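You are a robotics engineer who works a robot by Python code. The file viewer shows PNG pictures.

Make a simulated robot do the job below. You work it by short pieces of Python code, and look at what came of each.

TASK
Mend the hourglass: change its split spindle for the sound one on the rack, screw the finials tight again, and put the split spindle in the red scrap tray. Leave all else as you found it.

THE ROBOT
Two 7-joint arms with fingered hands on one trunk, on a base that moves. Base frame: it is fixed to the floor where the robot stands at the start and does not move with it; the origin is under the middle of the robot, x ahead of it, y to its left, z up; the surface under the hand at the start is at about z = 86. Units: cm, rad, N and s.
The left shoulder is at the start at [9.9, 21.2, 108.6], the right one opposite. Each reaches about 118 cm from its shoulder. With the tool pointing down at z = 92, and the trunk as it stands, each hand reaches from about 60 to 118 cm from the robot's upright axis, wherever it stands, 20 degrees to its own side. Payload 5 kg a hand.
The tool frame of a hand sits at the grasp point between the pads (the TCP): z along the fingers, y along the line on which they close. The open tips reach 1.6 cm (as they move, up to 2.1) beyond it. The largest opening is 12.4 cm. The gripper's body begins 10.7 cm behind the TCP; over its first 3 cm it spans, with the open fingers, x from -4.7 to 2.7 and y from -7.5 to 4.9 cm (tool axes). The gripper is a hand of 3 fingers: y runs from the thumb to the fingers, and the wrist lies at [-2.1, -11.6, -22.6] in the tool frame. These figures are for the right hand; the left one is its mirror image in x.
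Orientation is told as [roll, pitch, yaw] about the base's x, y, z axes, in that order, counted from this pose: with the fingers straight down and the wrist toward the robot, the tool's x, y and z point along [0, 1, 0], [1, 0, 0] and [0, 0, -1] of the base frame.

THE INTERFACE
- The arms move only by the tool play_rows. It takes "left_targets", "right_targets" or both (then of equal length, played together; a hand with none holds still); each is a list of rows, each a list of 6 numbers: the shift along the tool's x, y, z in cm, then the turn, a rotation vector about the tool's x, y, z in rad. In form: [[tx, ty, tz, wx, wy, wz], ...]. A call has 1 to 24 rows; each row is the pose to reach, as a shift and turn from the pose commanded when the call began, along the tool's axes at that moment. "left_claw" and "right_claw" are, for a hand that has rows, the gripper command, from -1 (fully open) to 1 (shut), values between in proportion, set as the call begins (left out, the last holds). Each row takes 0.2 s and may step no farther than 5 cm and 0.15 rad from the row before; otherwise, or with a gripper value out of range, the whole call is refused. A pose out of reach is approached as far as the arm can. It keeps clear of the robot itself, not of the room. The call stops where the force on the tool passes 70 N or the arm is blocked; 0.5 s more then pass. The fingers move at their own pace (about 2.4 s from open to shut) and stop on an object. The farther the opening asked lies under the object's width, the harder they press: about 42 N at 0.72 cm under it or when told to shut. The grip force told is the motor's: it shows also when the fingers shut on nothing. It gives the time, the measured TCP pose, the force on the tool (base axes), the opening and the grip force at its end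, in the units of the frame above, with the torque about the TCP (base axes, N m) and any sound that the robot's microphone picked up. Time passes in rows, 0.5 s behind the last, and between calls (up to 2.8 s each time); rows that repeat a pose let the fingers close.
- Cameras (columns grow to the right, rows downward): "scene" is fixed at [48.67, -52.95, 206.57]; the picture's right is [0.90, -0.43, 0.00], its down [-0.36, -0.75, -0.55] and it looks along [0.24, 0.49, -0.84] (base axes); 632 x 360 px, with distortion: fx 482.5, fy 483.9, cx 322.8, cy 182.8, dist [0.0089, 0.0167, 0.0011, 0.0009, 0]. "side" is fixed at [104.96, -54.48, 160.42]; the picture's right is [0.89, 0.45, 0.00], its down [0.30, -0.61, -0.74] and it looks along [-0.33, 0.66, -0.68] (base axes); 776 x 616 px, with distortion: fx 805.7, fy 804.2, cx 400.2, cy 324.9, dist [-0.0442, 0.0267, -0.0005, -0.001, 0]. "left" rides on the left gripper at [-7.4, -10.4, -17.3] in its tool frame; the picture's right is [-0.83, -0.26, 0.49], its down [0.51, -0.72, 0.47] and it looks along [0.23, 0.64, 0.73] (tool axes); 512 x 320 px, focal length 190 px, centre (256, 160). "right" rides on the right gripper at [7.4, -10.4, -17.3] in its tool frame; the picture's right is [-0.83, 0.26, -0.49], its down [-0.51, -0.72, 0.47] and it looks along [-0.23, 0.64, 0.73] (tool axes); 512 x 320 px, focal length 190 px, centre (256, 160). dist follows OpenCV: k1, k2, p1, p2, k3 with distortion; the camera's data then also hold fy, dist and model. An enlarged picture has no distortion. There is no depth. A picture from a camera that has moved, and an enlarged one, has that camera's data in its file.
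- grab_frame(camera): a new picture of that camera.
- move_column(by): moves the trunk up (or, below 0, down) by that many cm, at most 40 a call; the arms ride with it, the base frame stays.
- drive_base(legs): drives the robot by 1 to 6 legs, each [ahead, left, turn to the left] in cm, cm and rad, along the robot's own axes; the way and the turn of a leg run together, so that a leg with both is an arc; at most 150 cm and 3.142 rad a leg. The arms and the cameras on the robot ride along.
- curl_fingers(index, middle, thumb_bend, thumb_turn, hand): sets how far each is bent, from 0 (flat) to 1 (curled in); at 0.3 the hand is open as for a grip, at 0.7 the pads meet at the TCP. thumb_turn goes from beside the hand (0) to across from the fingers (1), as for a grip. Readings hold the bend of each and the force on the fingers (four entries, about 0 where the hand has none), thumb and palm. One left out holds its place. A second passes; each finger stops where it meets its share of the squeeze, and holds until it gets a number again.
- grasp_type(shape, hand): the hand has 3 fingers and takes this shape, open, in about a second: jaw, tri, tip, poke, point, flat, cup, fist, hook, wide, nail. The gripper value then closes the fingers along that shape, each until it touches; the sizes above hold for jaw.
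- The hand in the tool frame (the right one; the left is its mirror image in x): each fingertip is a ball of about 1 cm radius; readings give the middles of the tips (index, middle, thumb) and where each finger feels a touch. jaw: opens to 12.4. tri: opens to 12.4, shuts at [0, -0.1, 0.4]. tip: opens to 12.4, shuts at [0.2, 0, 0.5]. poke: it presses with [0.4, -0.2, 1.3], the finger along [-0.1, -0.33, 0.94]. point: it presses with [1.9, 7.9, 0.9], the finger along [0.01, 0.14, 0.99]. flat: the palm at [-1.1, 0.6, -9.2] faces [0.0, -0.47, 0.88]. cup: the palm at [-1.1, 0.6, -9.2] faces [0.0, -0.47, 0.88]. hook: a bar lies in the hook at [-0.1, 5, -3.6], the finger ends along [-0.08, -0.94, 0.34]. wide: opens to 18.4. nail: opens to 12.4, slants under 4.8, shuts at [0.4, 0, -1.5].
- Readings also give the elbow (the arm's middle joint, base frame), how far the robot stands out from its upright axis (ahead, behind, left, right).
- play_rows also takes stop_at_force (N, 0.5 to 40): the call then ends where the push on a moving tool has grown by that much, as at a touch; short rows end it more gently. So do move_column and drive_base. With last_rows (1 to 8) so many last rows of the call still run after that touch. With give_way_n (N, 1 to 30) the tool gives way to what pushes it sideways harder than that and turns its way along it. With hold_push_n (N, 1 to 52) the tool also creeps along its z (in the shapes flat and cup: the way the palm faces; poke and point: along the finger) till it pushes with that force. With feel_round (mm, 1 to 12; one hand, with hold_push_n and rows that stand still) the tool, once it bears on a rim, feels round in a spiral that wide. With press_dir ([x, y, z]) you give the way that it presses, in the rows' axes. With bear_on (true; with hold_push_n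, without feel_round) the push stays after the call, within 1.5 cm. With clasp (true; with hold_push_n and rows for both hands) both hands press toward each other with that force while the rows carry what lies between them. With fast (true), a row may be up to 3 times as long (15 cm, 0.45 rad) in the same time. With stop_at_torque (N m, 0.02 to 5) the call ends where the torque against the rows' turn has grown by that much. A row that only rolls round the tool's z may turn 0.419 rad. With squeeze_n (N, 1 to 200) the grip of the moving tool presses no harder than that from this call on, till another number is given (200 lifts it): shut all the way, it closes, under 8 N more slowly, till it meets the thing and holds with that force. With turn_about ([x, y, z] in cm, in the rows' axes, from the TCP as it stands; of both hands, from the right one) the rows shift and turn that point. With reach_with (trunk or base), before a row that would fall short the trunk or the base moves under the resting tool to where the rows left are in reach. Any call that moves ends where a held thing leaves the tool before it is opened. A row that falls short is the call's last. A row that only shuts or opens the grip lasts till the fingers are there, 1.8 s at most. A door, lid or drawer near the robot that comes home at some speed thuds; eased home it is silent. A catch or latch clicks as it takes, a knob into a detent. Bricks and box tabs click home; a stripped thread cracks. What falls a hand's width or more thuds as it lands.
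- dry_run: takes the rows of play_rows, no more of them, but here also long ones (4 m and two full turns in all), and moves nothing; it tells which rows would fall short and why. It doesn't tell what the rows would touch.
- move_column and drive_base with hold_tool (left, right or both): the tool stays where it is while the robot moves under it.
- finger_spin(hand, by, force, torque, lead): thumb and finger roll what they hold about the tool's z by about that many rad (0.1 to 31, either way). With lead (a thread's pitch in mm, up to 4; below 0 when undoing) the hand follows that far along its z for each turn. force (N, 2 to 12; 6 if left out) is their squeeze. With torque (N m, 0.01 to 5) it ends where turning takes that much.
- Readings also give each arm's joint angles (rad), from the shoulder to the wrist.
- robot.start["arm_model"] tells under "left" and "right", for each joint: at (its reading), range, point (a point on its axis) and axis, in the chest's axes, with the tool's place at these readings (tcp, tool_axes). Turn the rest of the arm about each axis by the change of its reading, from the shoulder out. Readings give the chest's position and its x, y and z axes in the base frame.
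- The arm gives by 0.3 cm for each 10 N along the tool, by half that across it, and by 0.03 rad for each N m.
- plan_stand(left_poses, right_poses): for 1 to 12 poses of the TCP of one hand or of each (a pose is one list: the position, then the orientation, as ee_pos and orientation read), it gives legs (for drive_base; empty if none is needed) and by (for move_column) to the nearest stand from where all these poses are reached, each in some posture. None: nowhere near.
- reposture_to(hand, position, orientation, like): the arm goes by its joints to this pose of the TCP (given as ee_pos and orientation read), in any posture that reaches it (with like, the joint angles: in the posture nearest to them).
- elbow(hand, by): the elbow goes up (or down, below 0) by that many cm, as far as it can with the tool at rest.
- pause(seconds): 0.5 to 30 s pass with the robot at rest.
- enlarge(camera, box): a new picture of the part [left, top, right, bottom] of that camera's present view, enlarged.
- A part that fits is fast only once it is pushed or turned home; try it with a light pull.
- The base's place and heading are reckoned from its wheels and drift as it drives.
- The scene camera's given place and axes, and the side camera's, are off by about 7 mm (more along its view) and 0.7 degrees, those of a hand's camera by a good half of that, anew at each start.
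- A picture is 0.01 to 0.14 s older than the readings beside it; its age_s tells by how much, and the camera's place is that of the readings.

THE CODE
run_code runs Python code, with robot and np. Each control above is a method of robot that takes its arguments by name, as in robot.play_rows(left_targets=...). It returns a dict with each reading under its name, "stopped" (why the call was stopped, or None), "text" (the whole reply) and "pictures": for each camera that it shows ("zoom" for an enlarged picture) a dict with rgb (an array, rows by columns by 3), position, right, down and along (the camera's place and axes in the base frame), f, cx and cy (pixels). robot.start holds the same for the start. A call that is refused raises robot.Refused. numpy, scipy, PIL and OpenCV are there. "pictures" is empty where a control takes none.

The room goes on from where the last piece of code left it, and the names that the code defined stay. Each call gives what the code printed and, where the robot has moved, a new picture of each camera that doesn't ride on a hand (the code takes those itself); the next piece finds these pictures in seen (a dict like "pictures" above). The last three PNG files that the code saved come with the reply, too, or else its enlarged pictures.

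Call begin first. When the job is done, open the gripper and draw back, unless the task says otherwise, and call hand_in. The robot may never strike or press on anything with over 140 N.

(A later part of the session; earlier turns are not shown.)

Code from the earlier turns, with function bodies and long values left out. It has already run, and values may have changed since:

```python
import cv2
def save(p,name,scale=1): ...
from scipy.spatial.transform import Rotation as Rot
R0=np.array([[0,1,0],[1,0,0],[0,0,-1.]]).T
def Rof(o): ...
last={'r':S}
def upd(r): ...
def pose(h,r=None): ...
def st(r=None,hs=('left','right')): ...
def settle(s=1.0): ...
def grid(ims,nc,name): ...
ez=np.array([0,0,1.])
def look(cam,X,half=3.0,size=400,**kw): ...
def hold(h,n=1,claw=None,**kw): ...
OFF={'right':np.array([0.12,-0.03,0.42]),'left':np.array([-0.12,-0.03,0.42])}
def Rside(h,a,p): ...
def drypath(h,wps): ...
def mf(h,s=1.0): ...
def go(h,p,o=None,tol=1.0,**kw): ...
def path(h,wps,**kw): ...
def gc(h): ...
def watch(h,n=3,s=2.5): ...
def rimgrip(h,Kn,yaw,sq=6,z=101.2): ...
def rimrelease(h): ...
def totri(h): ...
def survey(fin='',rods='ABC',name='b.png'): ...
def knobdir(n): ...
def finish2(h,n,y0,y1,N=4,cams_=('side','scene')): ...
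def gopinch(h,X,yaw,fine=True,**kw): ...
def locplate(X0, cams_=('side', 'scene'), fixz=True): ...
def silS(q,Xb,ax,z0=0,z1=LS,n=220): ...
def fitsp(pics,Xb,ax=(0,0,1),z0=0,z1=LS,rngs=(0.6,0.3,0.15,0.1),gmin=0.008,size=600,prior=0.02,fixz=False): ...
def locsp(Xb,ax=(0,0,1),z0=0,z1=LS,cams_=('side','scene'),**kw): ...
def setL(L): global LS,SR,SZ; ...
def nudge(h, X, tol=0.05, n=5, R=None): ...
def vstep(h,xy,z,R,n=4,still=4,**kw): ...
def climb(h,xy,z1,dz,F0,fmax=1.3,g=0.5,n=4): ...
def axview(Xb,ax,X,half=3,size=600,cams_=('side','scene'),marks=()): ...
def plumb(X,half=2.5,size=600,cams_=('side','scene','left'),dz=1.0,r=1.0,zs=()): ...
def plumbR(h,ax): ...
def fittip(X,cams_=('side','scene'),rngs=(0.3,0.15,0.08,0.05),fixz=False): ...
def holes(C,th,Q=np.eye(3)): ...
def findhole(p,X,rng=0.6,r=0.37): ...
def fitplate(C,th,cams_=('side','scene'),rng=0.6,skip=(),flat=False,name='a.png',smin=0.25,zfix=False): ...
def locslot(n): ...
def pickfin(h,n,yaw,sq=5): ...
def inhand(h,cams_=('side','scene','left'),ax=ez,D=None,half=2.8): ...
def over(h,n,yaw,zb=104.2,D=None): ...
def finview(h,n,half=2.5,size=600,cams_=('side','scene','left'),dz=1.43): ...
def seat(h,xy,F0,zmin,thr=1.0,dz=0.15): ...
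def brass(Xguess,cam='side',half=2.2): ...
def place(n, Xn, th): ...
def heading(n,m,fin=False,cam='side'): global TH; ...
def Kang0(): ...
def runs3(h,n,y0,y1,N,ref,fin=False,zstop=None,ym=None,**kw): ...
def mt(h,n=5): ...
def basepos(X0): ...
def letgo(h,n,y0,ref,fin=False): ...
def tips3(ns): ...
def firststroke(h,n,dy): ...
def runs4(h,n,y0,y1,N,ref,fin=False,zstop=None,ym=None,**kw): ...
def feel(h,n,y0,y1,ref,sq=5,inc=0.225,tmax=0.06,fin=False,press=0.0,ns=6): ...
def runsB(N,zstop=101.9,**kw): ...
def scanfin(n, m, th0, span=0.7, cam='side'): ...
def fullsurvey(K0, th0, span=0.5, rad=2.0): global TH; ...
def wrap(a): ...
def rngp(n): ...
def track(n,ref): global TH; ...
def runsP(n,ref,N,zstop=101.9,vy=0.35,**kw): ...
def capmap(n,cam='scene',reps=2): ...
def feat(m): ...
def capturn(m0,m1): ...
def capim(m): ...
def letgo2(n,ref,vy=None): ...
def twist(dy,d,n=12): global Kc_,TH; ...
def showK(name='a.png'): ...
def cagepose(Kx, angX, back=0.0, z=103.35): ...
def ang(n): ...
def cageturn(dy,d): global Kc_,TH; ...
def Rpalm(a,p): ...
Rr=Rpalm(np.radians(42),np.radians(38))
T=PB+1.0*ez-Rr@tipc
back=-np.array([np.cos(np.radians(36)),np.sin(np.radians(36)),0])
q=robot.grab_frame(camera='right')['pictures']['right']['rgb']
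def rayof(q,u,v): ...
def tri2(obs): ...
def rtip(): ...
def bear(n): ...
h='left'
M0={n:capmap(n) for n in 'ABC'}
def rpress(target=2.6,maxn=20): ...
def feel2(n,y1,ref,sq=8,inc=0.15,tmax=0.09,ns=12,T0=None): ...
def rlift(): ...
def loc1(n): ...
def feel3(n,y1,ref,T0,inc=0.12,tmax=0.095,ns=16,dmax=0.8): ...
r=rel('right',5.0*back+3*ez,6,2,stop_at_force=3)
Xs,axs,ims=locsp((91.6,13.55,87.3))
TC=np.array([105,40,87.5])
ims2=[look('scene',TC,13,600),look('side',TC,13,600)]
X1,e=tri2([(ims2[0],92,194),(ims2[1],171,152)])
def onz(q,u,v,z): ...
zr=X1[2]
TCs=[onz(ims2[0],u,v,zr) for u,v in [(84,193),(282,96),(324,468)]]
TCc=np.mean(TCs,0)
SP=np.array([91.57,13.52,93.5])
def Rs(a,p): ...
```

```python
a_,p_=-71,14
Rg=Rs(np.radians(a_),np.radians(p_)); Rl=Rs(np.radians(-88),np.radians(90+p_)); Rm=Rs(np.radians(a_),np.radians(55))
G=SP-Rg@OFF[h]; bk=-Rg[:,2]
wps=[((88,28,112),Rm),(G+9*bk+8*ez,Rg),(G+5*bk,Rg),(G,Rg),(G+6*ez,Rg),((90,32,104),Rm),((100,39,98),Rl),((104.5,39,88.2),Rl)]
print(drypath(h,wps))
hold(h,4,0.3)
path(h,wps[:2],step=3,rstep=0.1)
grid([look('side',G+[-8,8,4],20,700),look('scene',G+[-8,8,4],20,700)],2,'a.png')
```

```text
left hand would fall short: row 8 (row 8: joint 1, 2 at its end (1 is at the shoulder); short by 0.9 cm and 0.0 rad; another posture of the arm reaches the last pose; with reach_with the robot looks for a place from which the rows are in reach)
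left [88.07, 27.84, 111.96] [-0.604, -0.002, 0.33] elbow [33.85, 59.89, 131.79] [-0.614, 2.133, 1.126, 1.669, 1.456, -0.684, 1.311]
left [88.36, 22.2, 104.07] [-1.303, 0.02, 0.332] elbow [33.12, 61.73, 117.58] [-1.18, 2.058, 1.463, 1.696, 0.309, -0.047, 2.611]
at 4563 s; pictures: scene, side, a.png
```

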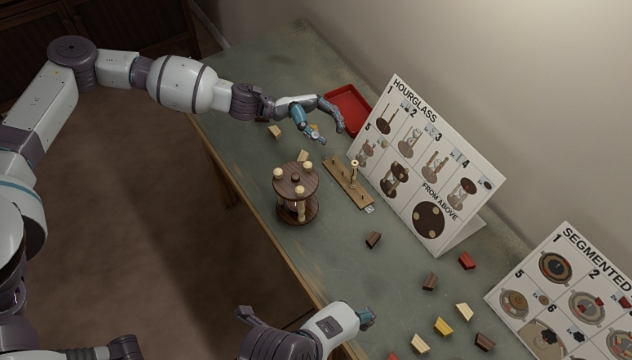

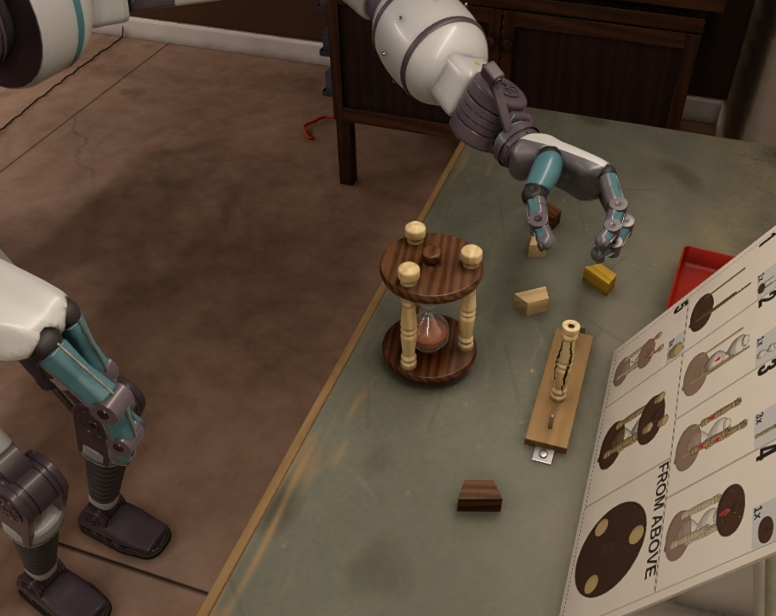

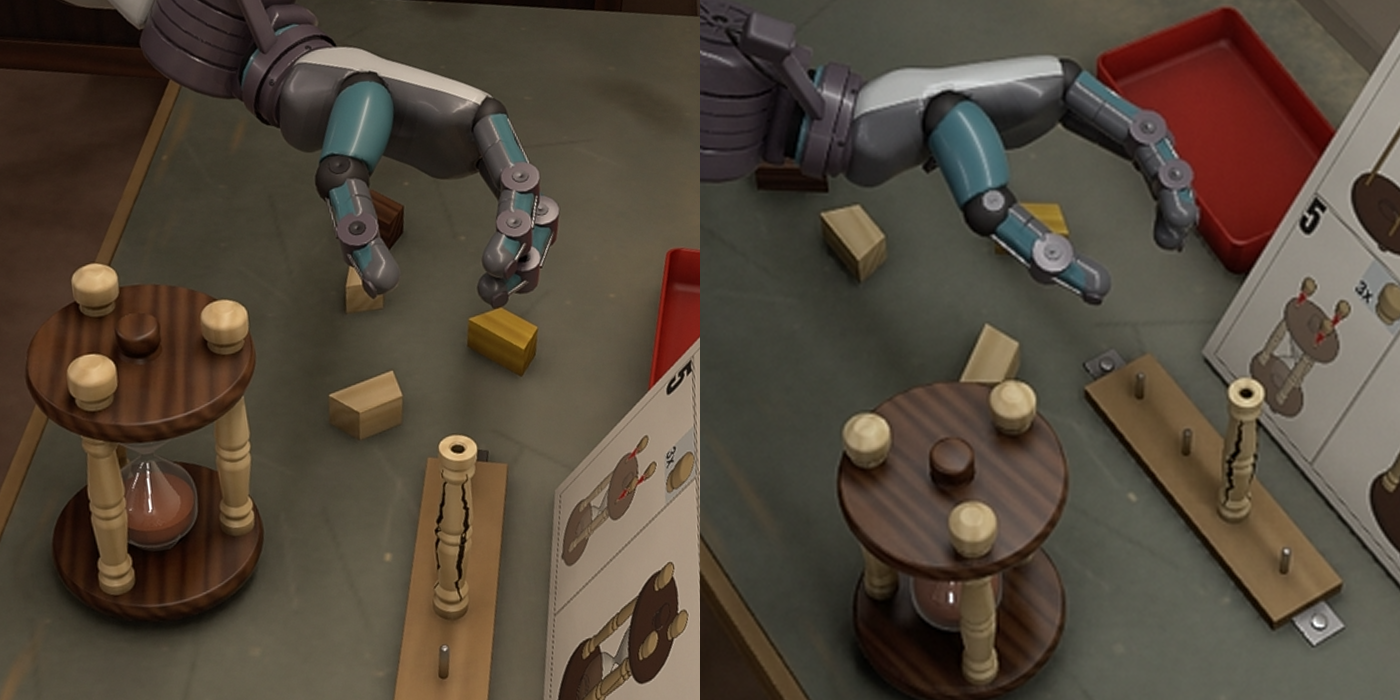

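```python
print(drypath(h,[(G+7*bk+4*ez,Rg),(G+5*bk,Rg),(G+2.5*bk,Rg),(G,Rg),(G+3*ez,Rg),(G+6*ez,Rg)]))
r=go(h,G+7*bk+4*ez,Rg,step=1.2,stop_at_force=4); print(r['left_joint angles'],r['left_elbow'])
r=go(h,G+5*bk+0.3*ez,Rg,step=1.0,stop_at_force=4); print(r['left_joint angles'],r['left_elbow']); st(None,['left'])
q=robot.grab_frame(camera='left')['pictures']['left']['rgb']; save(cv2.resize(np.asarray(q),(1024,640)),'b.png')
grid([look('side',G+[-8,8,2],18,700),look('scene',G+[-8,8,2],18,700)],2,'a.png')
```

```text
left hand would fall short: row 1, 2, 3, 4, 5, 6 (row 1: joint 1, 7 at its end (1 is at the shoulder); short by 3.6 cm and 0.052 rad; another posture of the arm reaches the last pose; with reach_with the robot looks for a place from which the rows are in reach)
clock: 4566.6
left_ee_pos: [88.58, 21.82, 103.17]
left_orientation: [-1.302, 0.022, 0.33]
left_wrist_force: [0.2, 1.1, 0.1]
left_ft_torque: [-0.02, -0.02, 0.02]
left_gripper_width: 4.06
left_finger_force: 0.1
left_shape: tri
left_bend: [0.56, 0.56, 0.57, 1.0]
left_finger forces: [0.1, 0.1, 0.0, 0.0, 0.0, 0.1]
left_fingertips: [[-1.23, 3.11, 0.56], [1.19, 3.13, 0.49], [0.04, -3.29, 0.38]]
left_joint angles: [-1.166, 2.068, 1.428, 1.686, -0.106, -0.044, 3.032]
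left_elbow: [33.28, 61.53, 117.78]
left hand out of reach, approached as far as the arm can: row 2 (row 2: joint 1, 7 at its end (1 is at the shoulder); short by 1.2 cm and 0.017 rad)
right_ee_pos: [61.72, -30.08, 113.97]
right_orientation: [-0.001, 0.001, 0.196]
right_wrist_force: [0.2, -0.2, -0.2]
right_ft_torque: [0.05, -0.02, 0.0]
right_gripper_width: 11.64
right_finger_force: 0.0
right_shape: jaw
right_bend: [0.32, 0.3, 0.34, 0.98]
right_finger forces: [0.0, 0.0, 0.0, 0.0, 0.0, 0.0]
right_fingertips: [[0.85, 6.63, 0.65], [-1.53, 7.05, 0.51], [-0.01, -7.21, 0.23]]
right_joint angles: [1.515, 1.122, -0.494, 2.215, -1.878, 1.665, -2.491]
right_elbow: [28.24, -63.4, 111.79]
left joints allow a turn about the tool's z of: [0.0, -0.698]
trunk travel left (down, up): [-40.5, 15.8]
robot x, y, heading: [0.25, -0.13, -0.001]
stands out: [94.7, 26.9, 69.9, 73.1]
chest position: [6.02, 0.0, 122.11]
chest axes: [[0.872, 0.0, -0.4895], [0.0, 1.0, 0.0], [0.4895, 0.0, 0.872]]
Traceback (most recent call last):
  File "code233", line 2, in <module>
    r=go(h,G+7*bk+4*ez,Rg,step=1.2,stop_at_force=4); print(r['left_joint angles'],r['left_elbow'])
  File "code50", line 4, in go
    if e>tol: print(r['text']); raise Halt('short by %.1f'%e)
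                                ^^^^^^^^^^^^^^^^^^^^^^^^^^^^^
Halt: short by 4.2
at 4567 s; pictures: scene, side
```

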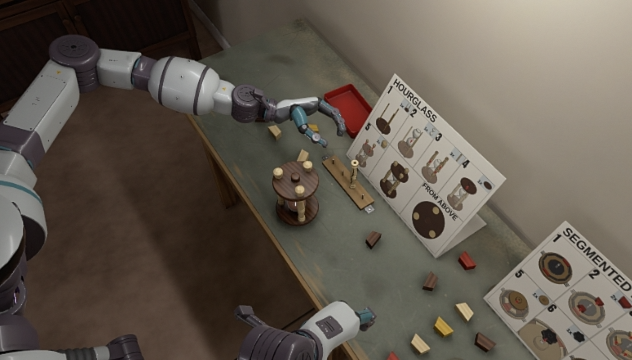

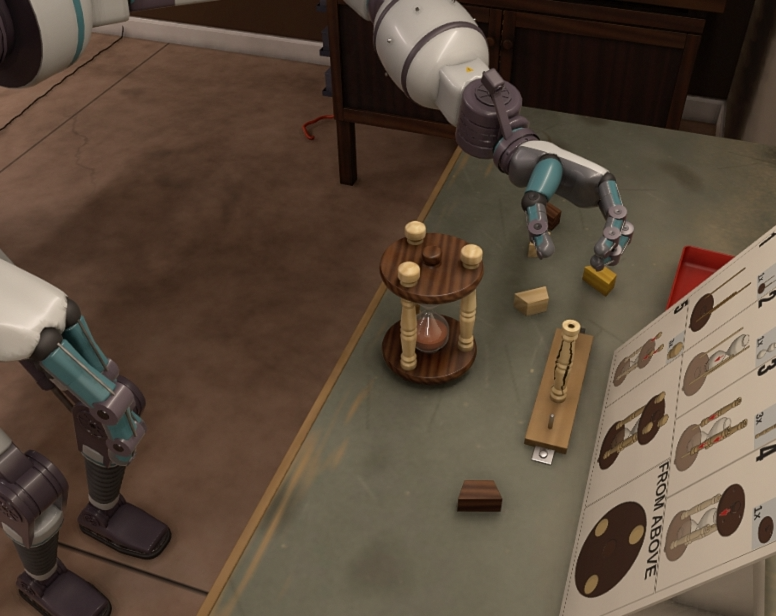

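```python
am=robot.start['arm_model']['left']; print(am if not isinstance(am,dict) else {k:(v if k!='joints' else [(j['range']) for j in v]) for k,v in am.items()})
def fine(wps,n=3):
    a,Ra=pose(h); out=[]
    for p,R in wps:
        R=Rof(R) if np.ndim(R)==1 else R; w=Rot.from_matrix(Ra.T@R).as_rotvec()
        for i in range(1,n+1): out.append((a+(np.array(p)-a)*i/n,Ra@Rot.from_rotvec(w*i/n).as_matrix()))
        a,Ra=np.array(p,float),R
    return out
for a_ in (-60,-70,-80,-90):
  for p_ in (15,22,30):
    Rg=Rs(np.radians(a_),np.radians(p_)); G=SP-Rg@OFF[h]; bk=-Rg[:,2]
    wps=[((88,24,108),Rs(np.radians(a_),np.radians(40))),(G+7*bk+4*ez,Rg),(G+5*bk,Rg),(G,Rg),(G+6*ez,Rg)]
    print(a_,p_,drypath(h,fine(wps,4))[:200])
```

```text
{'at': [1.48685, 1.017, -0.1028, 1.94831, 1.09921, -1.87902, 0.39218], 'range': [[-1.15192, 2.96706], [-0.40143, 2.56563], [-2.56563, 2.56563], [0.03491, 2.51327], [-2.86234, 2.86234], [-2.00713, 2.00713], [-3.00197, 3.00197]], 'point': [[2.0, 12.79, 0.0], [2.0, 21.17, 0.0], [9.52, 33.38, -0.63], [27.68, 61.67, 1.43], [29.17, 59.3, 15.73], [28.12, 48.37, 43.69], [33.38, 48.37, 42.09]], 'axis': [[0.0, -1.0, 0.0], [0.0838, 0.0, 0.9965], [-0.5241, -0.8505, 0.0441], [0.8345, -0.5232, -0.1732], [0.0349, 0.3637, -0.9308], [-0.1108, -0.9243, -0.3653], [-0.957, 0.0001, 0.2901]], 'slides': [False, False, False, False, False, False, False], 'tcp': [50.77, 46.23, 32.3], 'tool_axes': [[-0.0001, 1.0, -0.0005], [0.8076, 0.0004, 0.5897], [0.5897, -0.0004, -0.8076]]}
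-60 15 left hand would fall short: row 8, 9, 10, 11, 12, 13, 14, 15, 16, 17, 18, 19, 20 (row 8: joint 1, 7 at its end (1 is at the shoulder); short by 1.1 cm and 0.052 rad; another posture of the arm reaches
-60 22 left hand would fall short: row 16 (row 16: joint 1, 7 at its end (1 is at the shoulder); short by 1.3 cm and 0.017 rad; another posture of the arm reaches the last pose; with reach_with the robot loo
-60 30 every row is in reach
-70 15 left hand would fall short: row 8, 9, 10, 11, 12, 13, 14, 15, 16, 17, 18, 19, 20 (row 8: joint 1, 7 at its end (1 is at the shoulder); short by 1.1 cm and 0.052 rad; another posture of the arm reaches
-70 22 left hand would fall short: row 15, 16 (row 15: joint 1, 7 at its end (1 is at the shoulder); short by 1.3 cm and 0.017 rad; another posture of the arm reaches the last pose; with reach_with the robot
-70 30 every row is in reach
-80 15 every row is in reach
-80 22 every row is in reach
-80 30 every row is in reach
-90 15 every row is in reach
-90 22 every row is in reach
-90 30 every row is in reach
at 4569 s; pictures: scene, side
```

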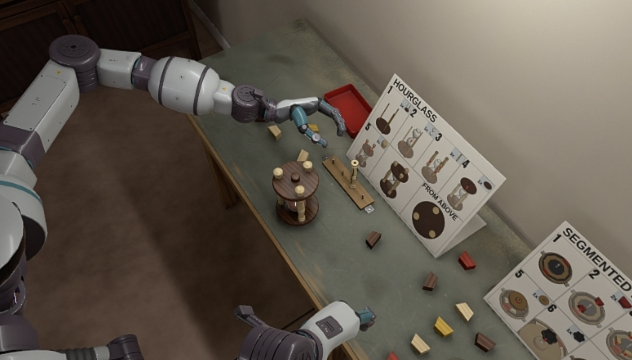

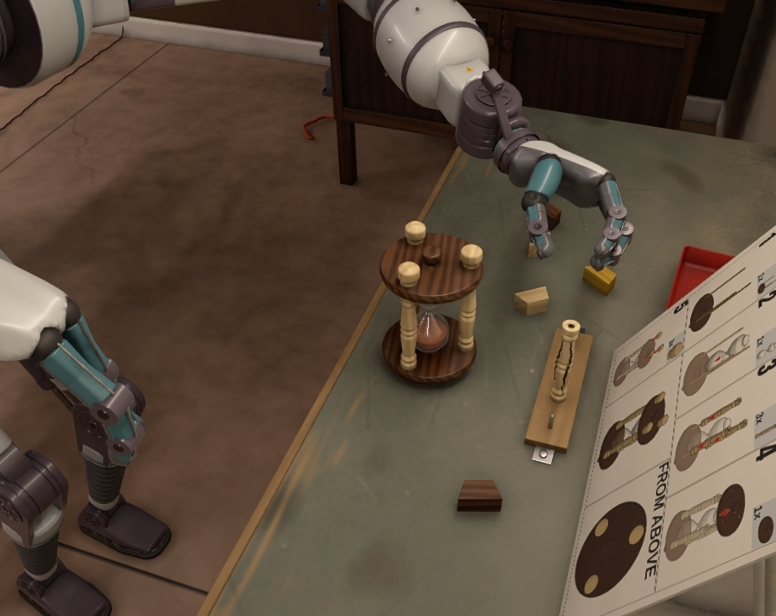

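```python
a_,p_=-86,19
Rg=Rs(np.radians(a_),np.radians(p_)); G=SP-Rg@OFF[h]; bk=-Rg[:,2]
r=go(h,(88,24,108),Rs(np.radians(a_),np.radians(40)),step=2,rstep=0.07); print(r['left_joint angles'],r['left_elbow'])
w1=[(G+7*bk+4*ez,Rg),(G+5*bk,Rg),(G,Rg),(G+6*ez,Rg)]
print(drypath(h,fine(w1,5))[:200])
for sl in (0,10,20):
  for lean in (0,10):
    Rl=Rot.from_rotvec([0,-np.radians(lean),0]).as_matrix()@Rs(np.radians(-88),np.radians(90+p_-sl))
    print(sl,lean,Rl[:,2],drypath(h,fine([(G+6*ez,Rg),((90,32,104),Rs(np.radians(-88),np.radians(60))),((100,39,98),Rl),((104.5,39,88.2+sl*0.1),Rl)],4))[:200])
```

```text
[-0.403, 2.33, 0.536, 1.567, 0.169, 0.286, 2.841] [37.03, 54.43, 139.62]
every row is in reach
0 0 [-0.01  0.33 -0.95] left hand would fall short: row 9, 10, 11, 12, 13, 14, 15, 16 (row 9: joint 2, 7 at its end (1 is at the shoulder); short by 0.7 cm and 0.052 rad; another posture of the arm reaches the last pose; wit
0 10 [ 0.15  0.33 -0.93] left hand would fall short: row 9, 10, 11, 12, 13, 14, 15, 16 (row 9: joint 2, 7 at its end (1 is at the shoulder); short by 0.5 cm and 0.035 rad; another posture of the arm reaches the last pose; wit
10 0 [-0.01  0.16 -0.99] left hand would fall short: row 10, 11, 12, 13, 14, 15, 16 (row 10: joint 2, 7 at its end (1 is at the shoulder); short by 3.4 cm and 0.175 rad; another posture of the arm reaches the last pose; with 
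10 10 [ 0.17  0.16 -0.97] left hand would fall short: row 10, 11, 12, 13, 14, 15, 16 (row 10: joint 2, 7 at its end (1 is at the shoulder); short by 2.5 cm and 0.14 rad; another posture of the arm reaches the last pose; with r
20 0 [ 0.   -0.02 -1.  ] left hand would fall short: row 10, 11, 12, 13, 14, 15, 16 (row 10: joint 2, 7 at its end (1 is at the shoulder); short by 1.8 cm and 0.07 rad; another posture of the arm reaches the last pose; with r
20 10 [ 0.17 -0.02 -0.98] left hand would fall short: row 11, 12, 13, 14, 15, 16 (row 11: joint 2, 7 at its end (1 is at the shoulder); short by 3.4 cm and 0.14 rad; another posture of the arm reaches the last pose; with reach
at 4573 s; pictures: scene, side
```

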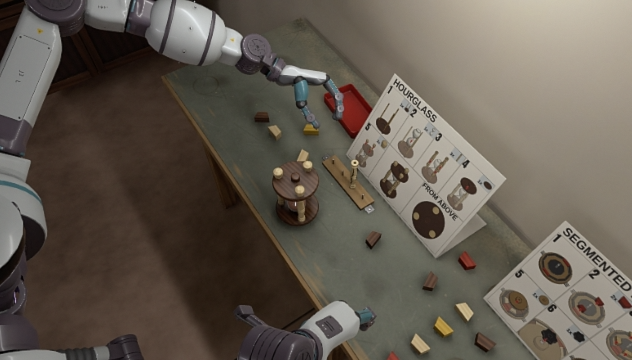

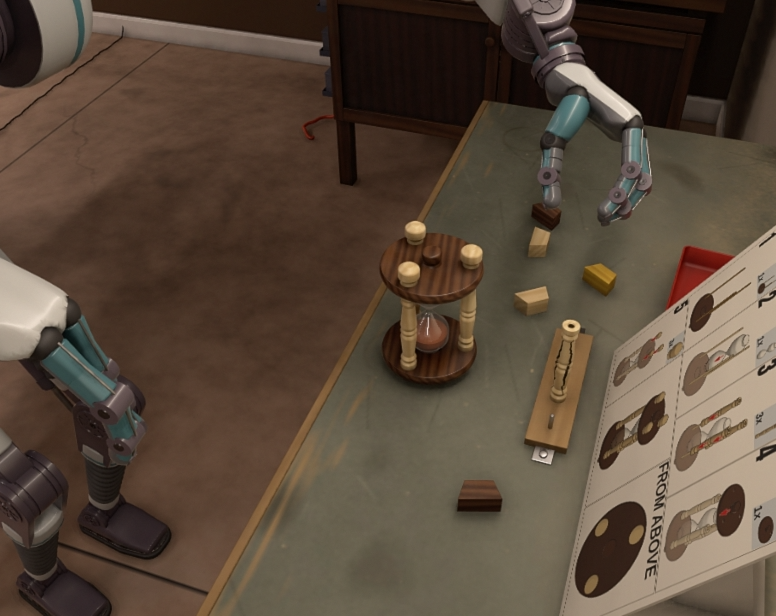

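```python
from scipy.optimize import least_squares
AT=np.array(am['at']); PT=np.array(am['point']); AX=np.array(am['axis']); RG=np.array(am['range']); TC0=np.array(am['tcp']); TA0=np.array(am['tool_axes']).T
def fkL(q,r=None):
    r=r or last['r']; C=np.array(r['chest axes']).T; c=np.array(r['chest position'])
    R=np.eye(3); t=np.zeros(3); pts=[]
    for i in range(7):
        pts.append(c+C@(R@PT[i]+t)); Ri=Rot.from_rotvec(AX[i]/np.linalg.norm(AX[i])*(q[i]-AT[i])).as_matrix(); t=t+R@(PT[i]-Ri@PT[i]); R=R@Ri
    return c+C@(R@TC0+t),C@R@TA0,np.array(pts)
q=np.array(last['r']['left_joint angles']); p,R,pts=fkL(q); print(p-pose(h)[0],Rot.from_matrix(R.T@pose(h)[1]).magnitude(),pts[3],last['r']['left_elbow'])
def ikL(p,R,ez_,q0):
    def f(q):
        a,Ra,pts=fkL(q); return np.r_[a-p,30*Rot.from_matrix(Ra.T@R).as_rotvec(),0.1*(pts[3][2]-ez_)]
    s=least_squares(f,np.clip(q0,RG[:,0]+0.02,RG[:,1]-0.02),bounds=(RG[:,0]+0.01,RG[:,1]-0.01)); return s.x,np.linalg.norm(s.fun[:6]),fkL(s.x)[2][3]
Rl=Rs(np.radians(-88),np.radians(90+p_))
for ez_ in (100,110,120,130):
    qq=np.array([0.5,1.0,0,1.6,1.3,-1.0,0.4])
    print('elbow',ez_)
    for P_,R_ in [((104.5,39,88.2),Rl),((100,39,98),Rl),((92,34,102),Rs(np.radians(-87),np.radians(80))),((90,30,102),Rs(np.radians(-87),np.radians(50))),(G+6*ez,Rg),(G,Rg)]:
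        qq,e,el=ikL(np.array(P_,float),R_,ez_,qq); print('   ',np.round(qq,2),round(e,2),el)
```

```text
[0.08 0.11 0.12] 0.0006533585360355228 [ 36.77  54.63 139.63] [37.03, 54.43, 139.62]
elbow 100
    [ 1.55  0.12  0.07  0.84 -0.21 -1.2  -0.21] 0.0 [ 50.41  27.23 100.07]
    [ 1.55 -0.01  0.31  1.12 -0.4  -1.41 -0.42] 0.0 [ 50.8   21.79 100.  ]
    [ 1.56 -0.14  0.61  1.41 -0.24 -1.72 -0.41] 0.0 [ 50.56  16.59 100.  ]
    [ 1.57 -0.18  0.84  1.44  0.05 -1.84 -0.24] 0.0 [ 50.42  15.44 100.  ]
    [ 1.48 -0.39  0.97  1.44  0.36 -1.69 -0.01] 0.05 [46.34  5.67 97.25]
    [ 1.45 -0.39  1.03  1.38  0.36 -1.65 -0.11] 0.08 [45.53  5.79 95.92]
elbow 110
    [ 1.79  0.51 -1.14  0.84  0.68 -1.08  0.31] 0.0 [ 49.63  41.75 110.  ]
    [ 1.75  0.6  -0.93  1.12  0.61 -1.33  0.29] 0.0 [ 47.34  45.88 110.  ]
    [ 1.69  0.82 -0.87  1.41  1.05 -1.27  0.55] 0.0 [ 40.72  54.2  110.  ]
    [ 1.64  0.95 -0.95  1.44  1.56 -0.9   0.6 ] 0.0 [ 35.94  58.37 110.  ]
    [ 1.72  0.87 -1.36  1.44  2.34 -0.31  0.33] 0.0 [ 39.42  55.45 110.  ]
    [ 1.75  0.85 -1.52  1.39  2.83 -0.27 -0.14] 0.0 [ 40.26  54.66 110.  ]
elbow 120
    [ 2.08  0.53 -1.9   0.84  1.17 -0.86  0.51] 0.0 [ 50.84  42.24 120.  ]
    [ 2.05  0.68 -1.53  1.12  0.95 -1.14  0.49] 0.0 [ 47.07  48.65 120.  ]
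    [ 2.03  0.92 -1.43  1.41  1.3  -1.03  0.66] 0.0 [ 39.65  57.   120.  ]
    [ 2.04  1.02 -1.58  1.44  1.87 -0.65  0.55] 0.0 [ 35.81  60.08 120.  ]
    [ 1.91  0.88 -1.65  1.44  2.85 -0.24 -0.06] 0.09 [ 40.54  55.69 115.16]
    [ 1.76  0.85 -1.55  1.39  2.85 -0.26 -0.16] 0.18 [ 40.39  54.7  110.54]
elbow 130
    [ 2.29  0.38 -2.56  0.84  1.69 -0.6   0.57] 0.03 [ 52.53  37.11 127.66]
    [ 2.35  0.62 -2.13  1.12  1.29 -0.9   0.62] 0.0 [ 47.53  46.51 130.  ]
    [ 2.4   0.88 -2.02  1.41  1.55 -0.78  0.7 ] 0.0 [ 39.52  56.03 130.  ]
    [ 2.45  0.94 -2.21  1.44  2.36 -0.43  0.29] 0.0 [ 36.92  58.24 130.  ]
    [ 1.92  0.88 -1.67  1.45  2.85 -0.24 -0.05] 0.28 [ 40.6   55.7  115.53]
    [ 1.78  0.85 -1.56  1.39  2.85 -0.26 -0.15] 0.36 [ 40.47  54.74 110.88]
at 4573 s; pictures: none, as the robot has not moved
```

```python
R40=Rs(np.radians(a_),np.radians(40))
print(drypath(h,fine([((80,36,122),R40)],6)))
r=go(h,(80,36,122),R40,step=3); print(r['left_joint angles'])
def oriof(R): return list(map(float,Rot.from_matrix(R@R0.T).as_euler('xyz')))
Pn=np.array([80,38,122.]); Rn=Rs(np.radians(-87),np.radians(65))
qq,e,el=ikL(Pn,Rn,115,np.array([1.69,0.82,-0.87,1.41,1.05,-1.27,0.55])); print(qq,e,el)
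r=upd(robot.reposture_to(hand='left',position=list(map(float,Pn)),orientation=oriof(Rn),like=list(map(float,qq))))
print(r['stopped'],r['left_ee_pos'],r['left_orientation'],r['left_joint angles'],r['left_elbow'],r['chest position'])
```

```text
every row is in reach
[0.052, 2.295, 0.159, 1.611, 0.216, 0.545, 2.868]
[ 1.75  1.01 -0.62  1.6   1.39 -1.47  0.64] 4.96226827980594e-13 [ 34.37  60.6  115.  ]
None [79.99, 37.9, 122.06] [-0.443, -0.001, 0.057] [2.072, 1.143, -1.11, 1.606, 1.578, -1.255, 0.668] [30.22, 63.61, 122.12] [6.03, -0.09, 122.01]
at 4585 s; pictures: scene, side
```

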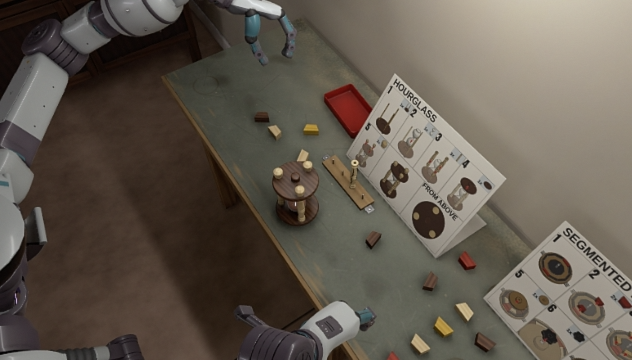

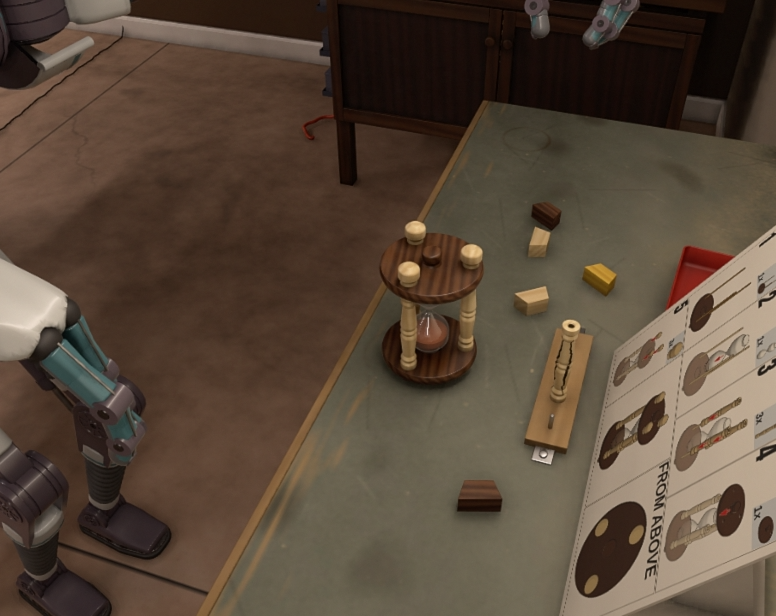

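```python
wA=[((88,26,109),R40),(G+7*bk+4*ez,Rg),(G+5*bk,Rg),(G,Rg),(G+6*ez,Rg),((90,32,104),Rs(np.radians(-88),np.radians(60))),((100,39,98),Rl),((104.5,39,88.2),Rl)]
t=drypath(h,fine(wA,3)); print(t)
if 'every row' in t:
    for P_,R_ in wA[:2]:
        r=go(h,P_,R_,step=2.5,rstep=0.08); print(r['left_joint angles'],r['left_elbow'])
grid([look('side',G+[-8,8,2],18,700),look('scene',G+[-8,8,2],18,700)],2,'a.png')
```

```text
every row is in reach
[1.765, 1.012, -1.087, 1.536, 1.714, -0.789, 0.728] [34.91, 60.28, 113.62]
[1.468, 0.867, -0.93, 1.408, 2.059, -0.532, 0.431] [36.02, 55.89, 103.63]
at 4592 s; pictures: scene, side, a.png
```

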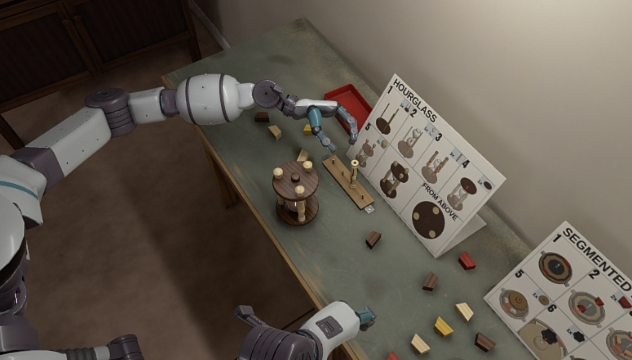

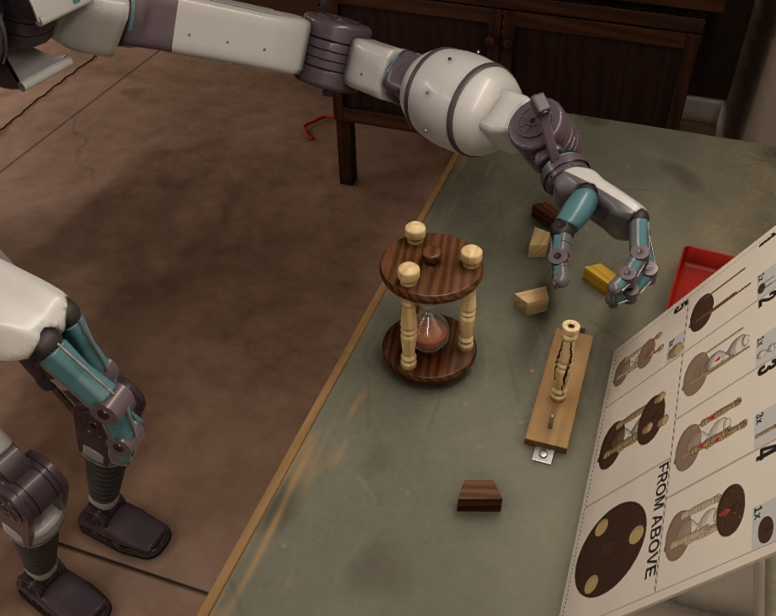

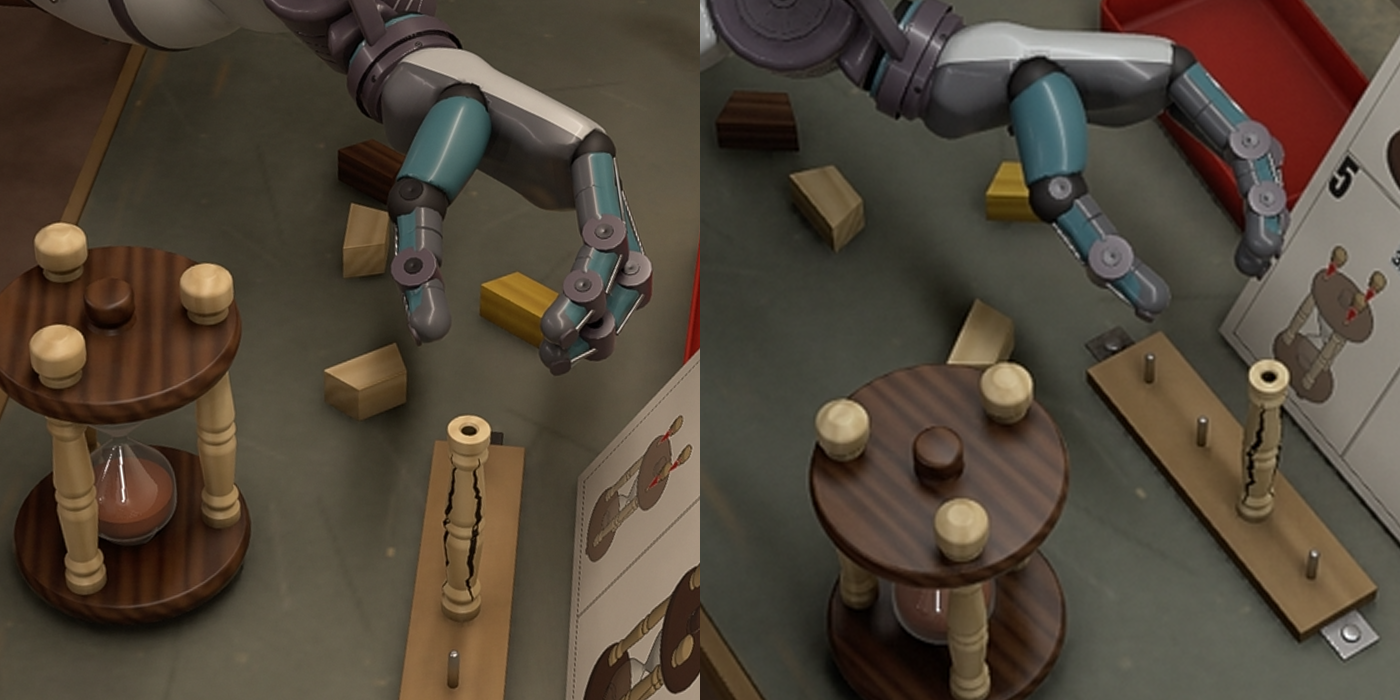

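```python
hold(h,4,0.42)
r=go(h,G+3.5*bk+2*ez,Rg,step=0.9,stop_at_force=3); print(r['left_joint angles'],r['left_elbow']); st(None,['left'])
r=go(h,G+1.5*bk+0.3*ez,Rg,step=0.6,stop_at_force=3); settle(0.5); print(gc(h),r['left_joint angles'],r['left_elbow']); st(None,['left'])
grid([look(c,SP,7,600,marks=[gc(h)]) for c in ('side','scene','left')],3,'a.png')
```

```text
[1.435, 0.822, -0.939, 1.405, 2.028, -0.494, 0.422] [36.49, 53.88, 101.48]
left p [91.25, 17.41, 96.75] o [-1.239, -0.006, 0.069] F [0.8, 0.3, -0.4] T [0.01, 0.01, -0.03] w 3.73 gf 0.0 ff [0.1, 0.0, 0.0, 0.0, 0.1, 0.0]
[91.29 15.04 94.18] [1.414, 0.791, -0.948, 1.395, 2.009, -0.469, 0.424] [37.05, 52.94, 100.24]
left p [91.26, 15.46, 94.33] o [-1.242, 0.009, 0.069] F [1.1, 0.9, -0.2] T [-0.03, 0.01, -0.03] w 3.73 gf 0.1 ff [0.1, 0.0, 0.0, 0.1, 0.0, 0.0]
at 4600 s; pictures: scene, side, a.png
```

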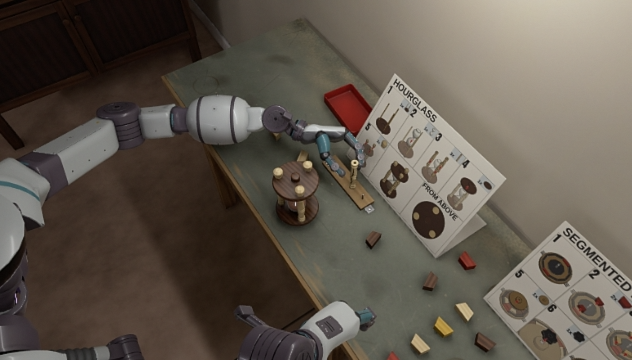

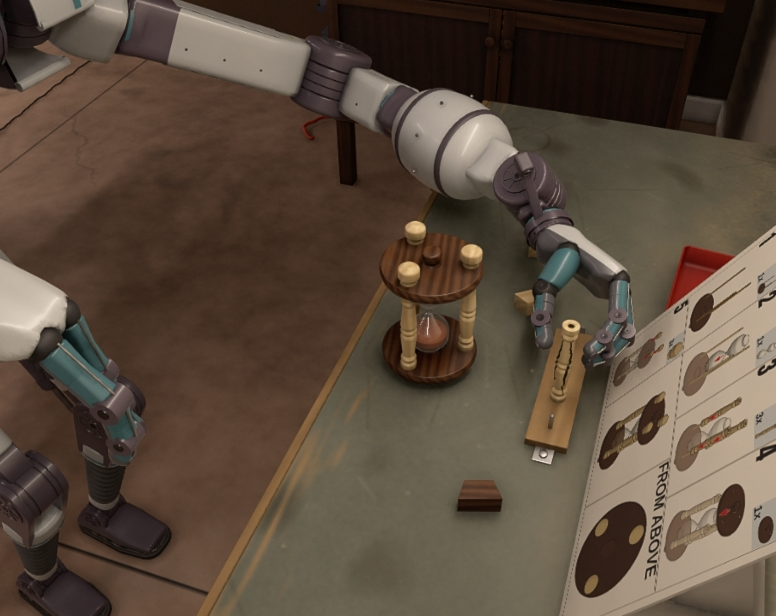

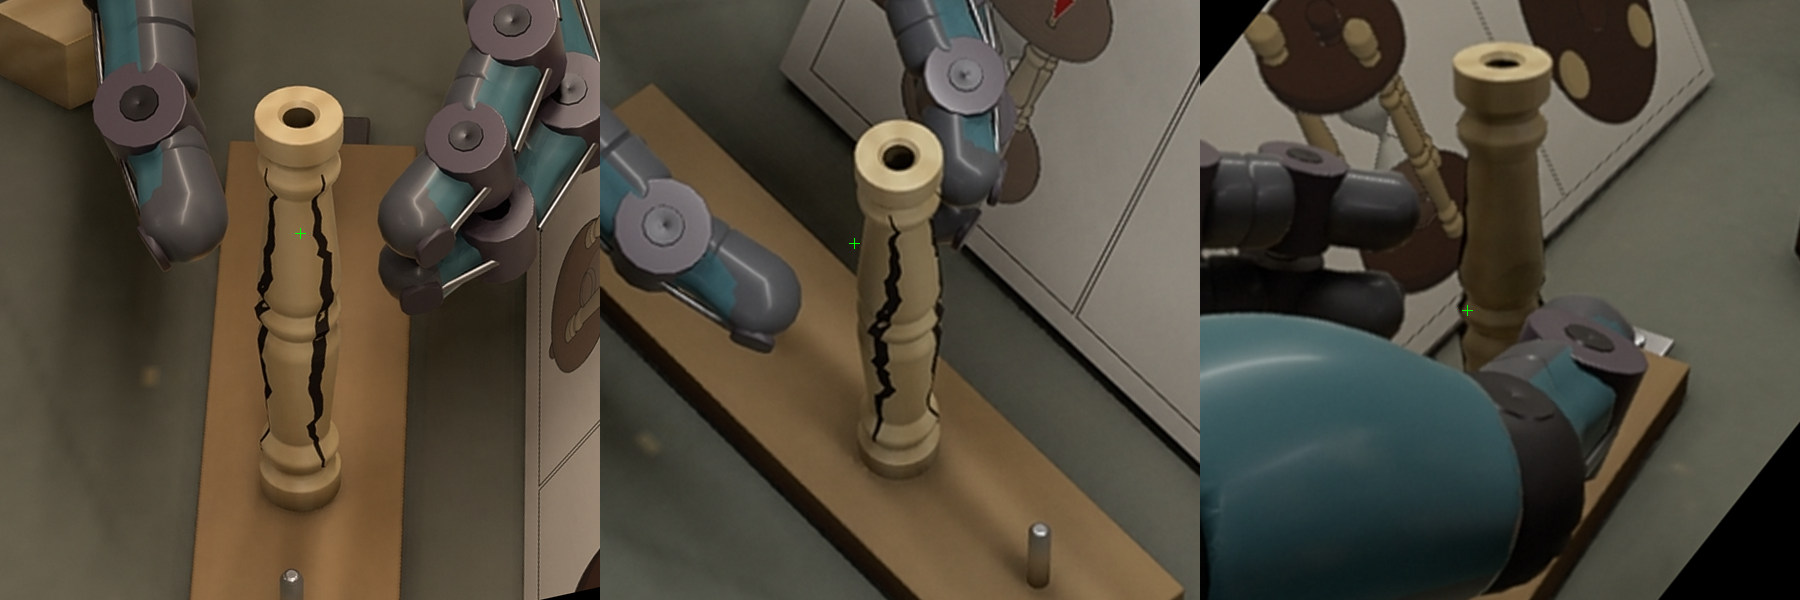

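```python
F0=mf(h,1.0)
X=SP+np.array([0.03,-0.15,0.0])
r=go(h,X-Rg@OFF[h],Rg,step=0.5,stop_at_force=3); settle(0.5); print(nudge(h,X,tol=0.1,n=4),np.array(last['r']['left_mean force'])-F0)
IM=[look(c,SP,7,600,marks=[gc(h)]) for c in ('side','scene','left')]
r=hold(h,10,1.0,squeeze_n=5); print(r['left_finger forces'],r['left_fingertips'],r['left_gripper_width'],np.array(r['left_mean force'])-F0)
watch(h,2,1.5)
IM+=[look(c,SP,7,600,marks=[gc(h)]) for c in ('side','scene','left')]
grid(IM,3,'a.png')
```

```text
[-0.06 -0.07  0.07] [-0.14  0.11 -0.04]
[2.0, 2.7, 0.0, 0.1, 4.6, 0.0] [[-1.19, 1.42, 0.46], [1.14, 1.48, 0.46], [0.0, -2.09, 0.43]] 1.37 [-0.11  0.14 -0.05]
  w 1.37 [[-1.19, 1.42, 0.46], [1.14, 1.48, 0.46], [0.0, -2.09, 0.43]] [[-1.1, 0.58, 0.28], [1.22, 0.62, 0.67], [-0.13, -1.14, 0.52]] [2.1, 2.7, 0.0, 0.1, 4.6, 0.0] [0.06 0.1 ]
  w 1.64 [[-1.26, 1.34, 0.44], [1.31, 1.39, 0.49], [-0.09, -2.1, 0.29]] [[-1.19, 0.59, 0.3], [1.24, 0.67, 0.58], [-0.19, -1.23, 0.37]] [1.7, 3.0, 0.0, 0.0, 4.1, 0.0] [0.03 0.07]
at 4615 s; pictures: scene, side, a.png
```

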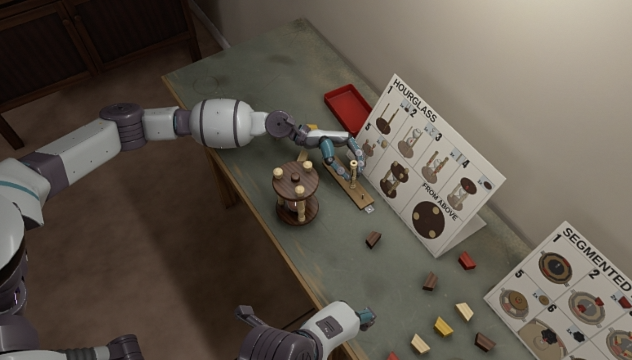

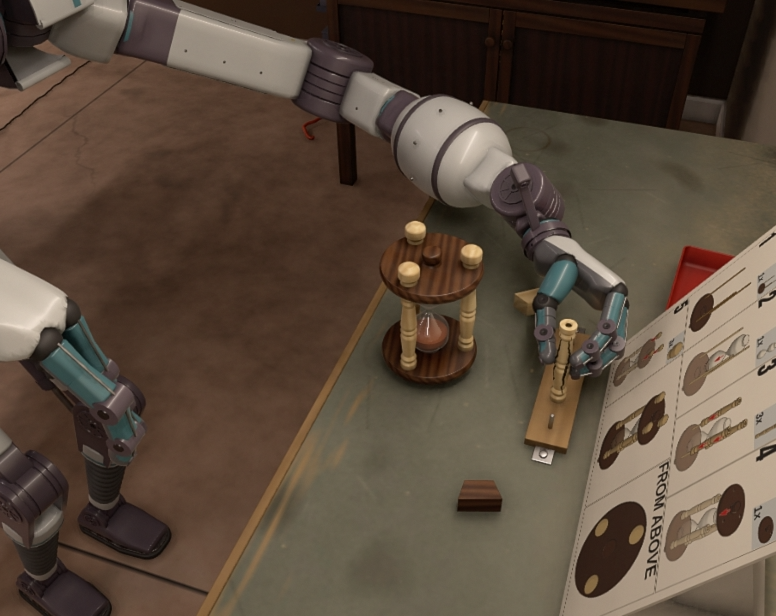

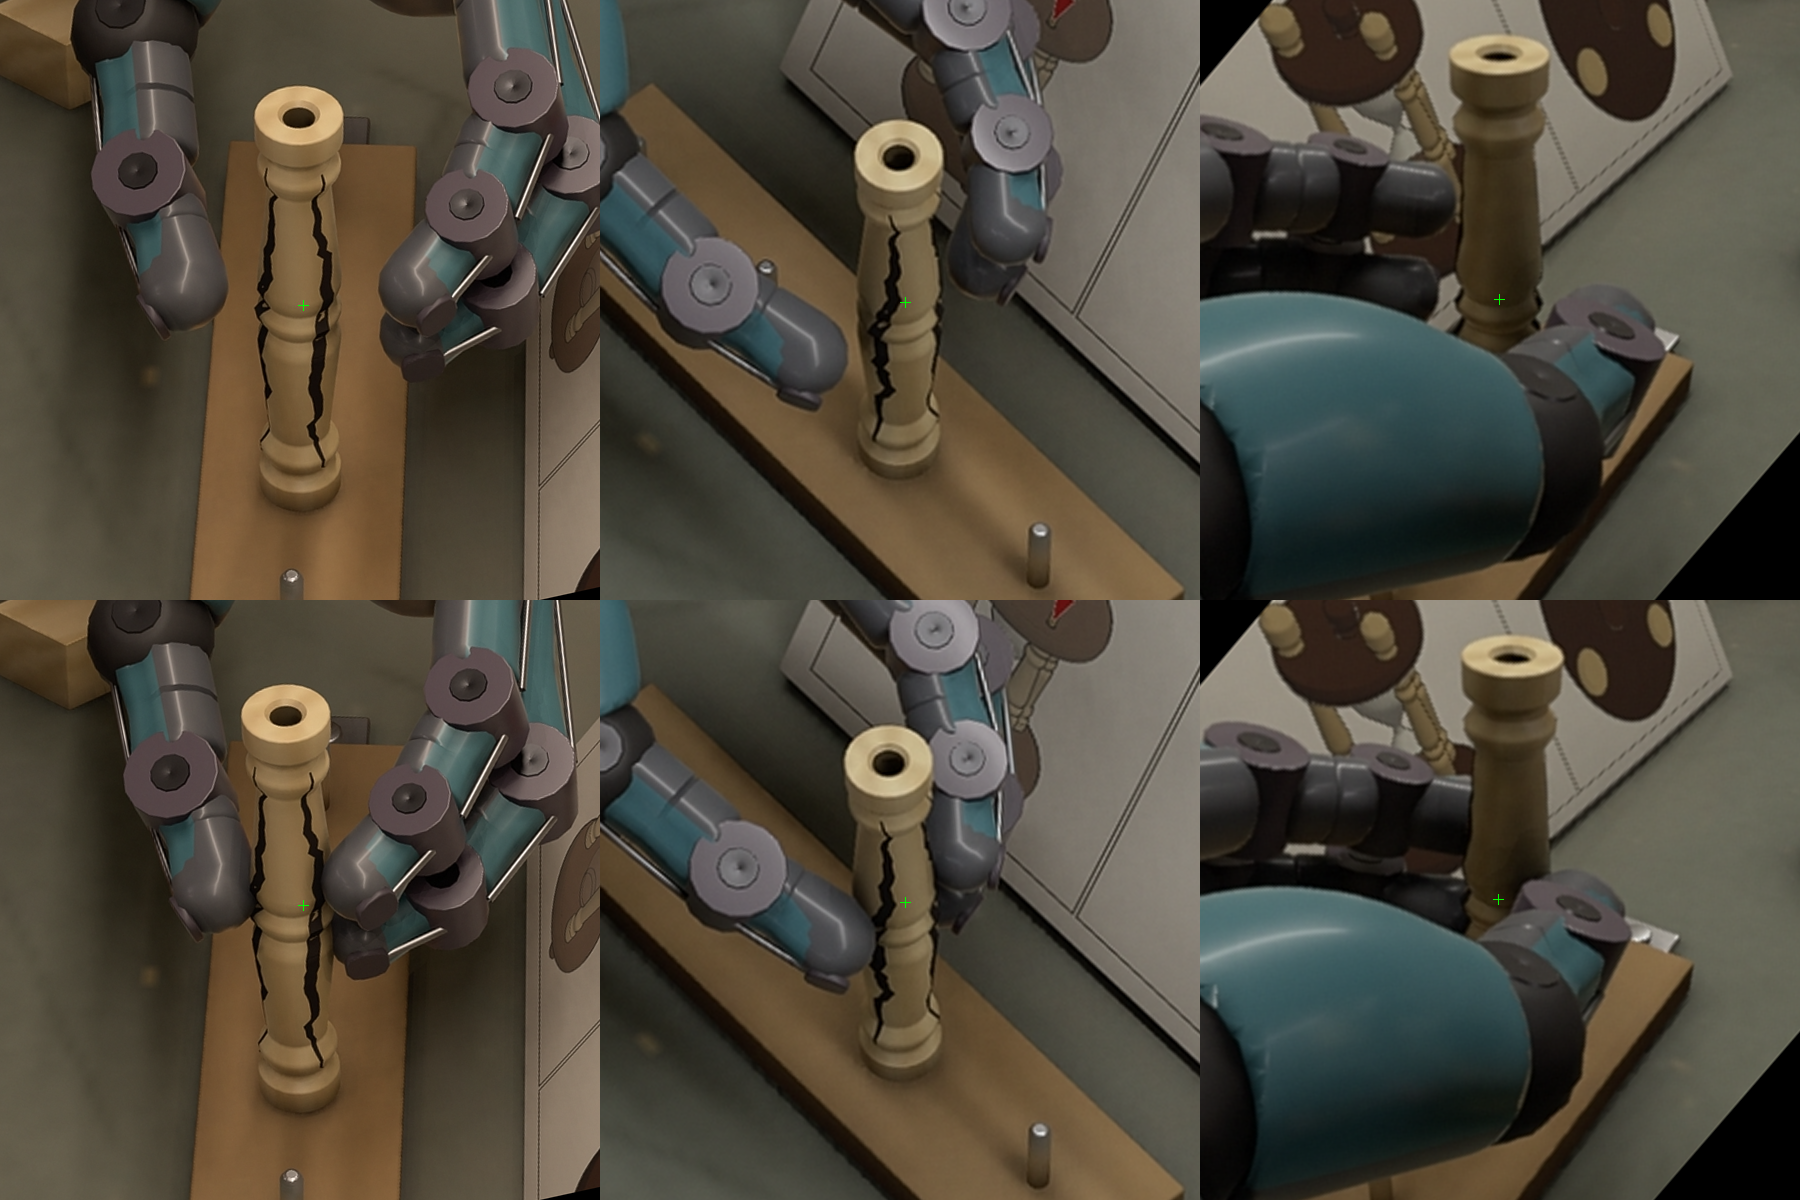

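```python
c=gc(h)
ok=climb(h,c[:2],c[2]+3.0,0.6,F0,fmax=2.0); print(ok)
watch(h,3,2.0)
c=gc(h)
grid([look(cm,c,8,600,marks=[c]) for cm in ('side','scene','left')],3,'a.png')
```

```text
[91.69 13.61 94.28] [ 0.39  0.18 -0.51] [1.7, 2.9, 0.1, 0.0, 4.2, 0.0] 1.65
[91.64 13.5  94.77] [ 0.19  0.14 -0.17] [1.3, 3.3, 0.1, 0.0, 4.2, 0.0] 1.55
[91.56 13.38 95.21] [ 0.15  0.23 -0.27] [1.3, 3.2, 0.0, 0.1, 4.2, 0.0] 1.55
[91.69 13.46 95.89] [-0.15 -0.02 -0.29] [1.3, 2.9, 0.0, 0.0, 4.1, 0.0] 1.44
[91.63 13.38 96.41] [-0.09  0.21 -0.4 ] [1.2, 2.9, 0.1, 0.0, 4.1, 0.0] 1.43
True
  w 1.43 [[-1.26, 1.48, 0.51], [1.31, 1.39, 0.49], [-0.02, -2.11, 0.21]] [[-1.08, 0.57, 0.34], [1.2, 0.6, 0.74], [0.09, -1.23, 0.44]] [1.2, 3.0, 0.0, 0.1, 4.2, 0.0] [0.07 0.03]
  w 1.43 [[-1.26, 1.48, 0.51], [1.31, 1.39, 0.49], [-0.02, -2.11, 0.21]] [[-1.08, 0.58, 0.28], [1.2, 0.55, 0.74], [-0.07, -1.24, 0.46]] [1.2, 2.9, 0.1, 0.0, 4.1, 0.0] [0.05 0.01]
  w 1.29 [[-1.26, 1.48, 0.51], [1.18, 1.42, 0.51], [-0.06, -2.14, 0.44]] [[-1.18, 0.68, 0.31], [1.23, 0.64, 0.55], [-0.06, -1.19, 0.46]] [1.5, 3.1, 0.0, 0.0, 4.6, 0.0] [0.01 0.11]
at 4632 s; pictures: scene, side, a.png
```

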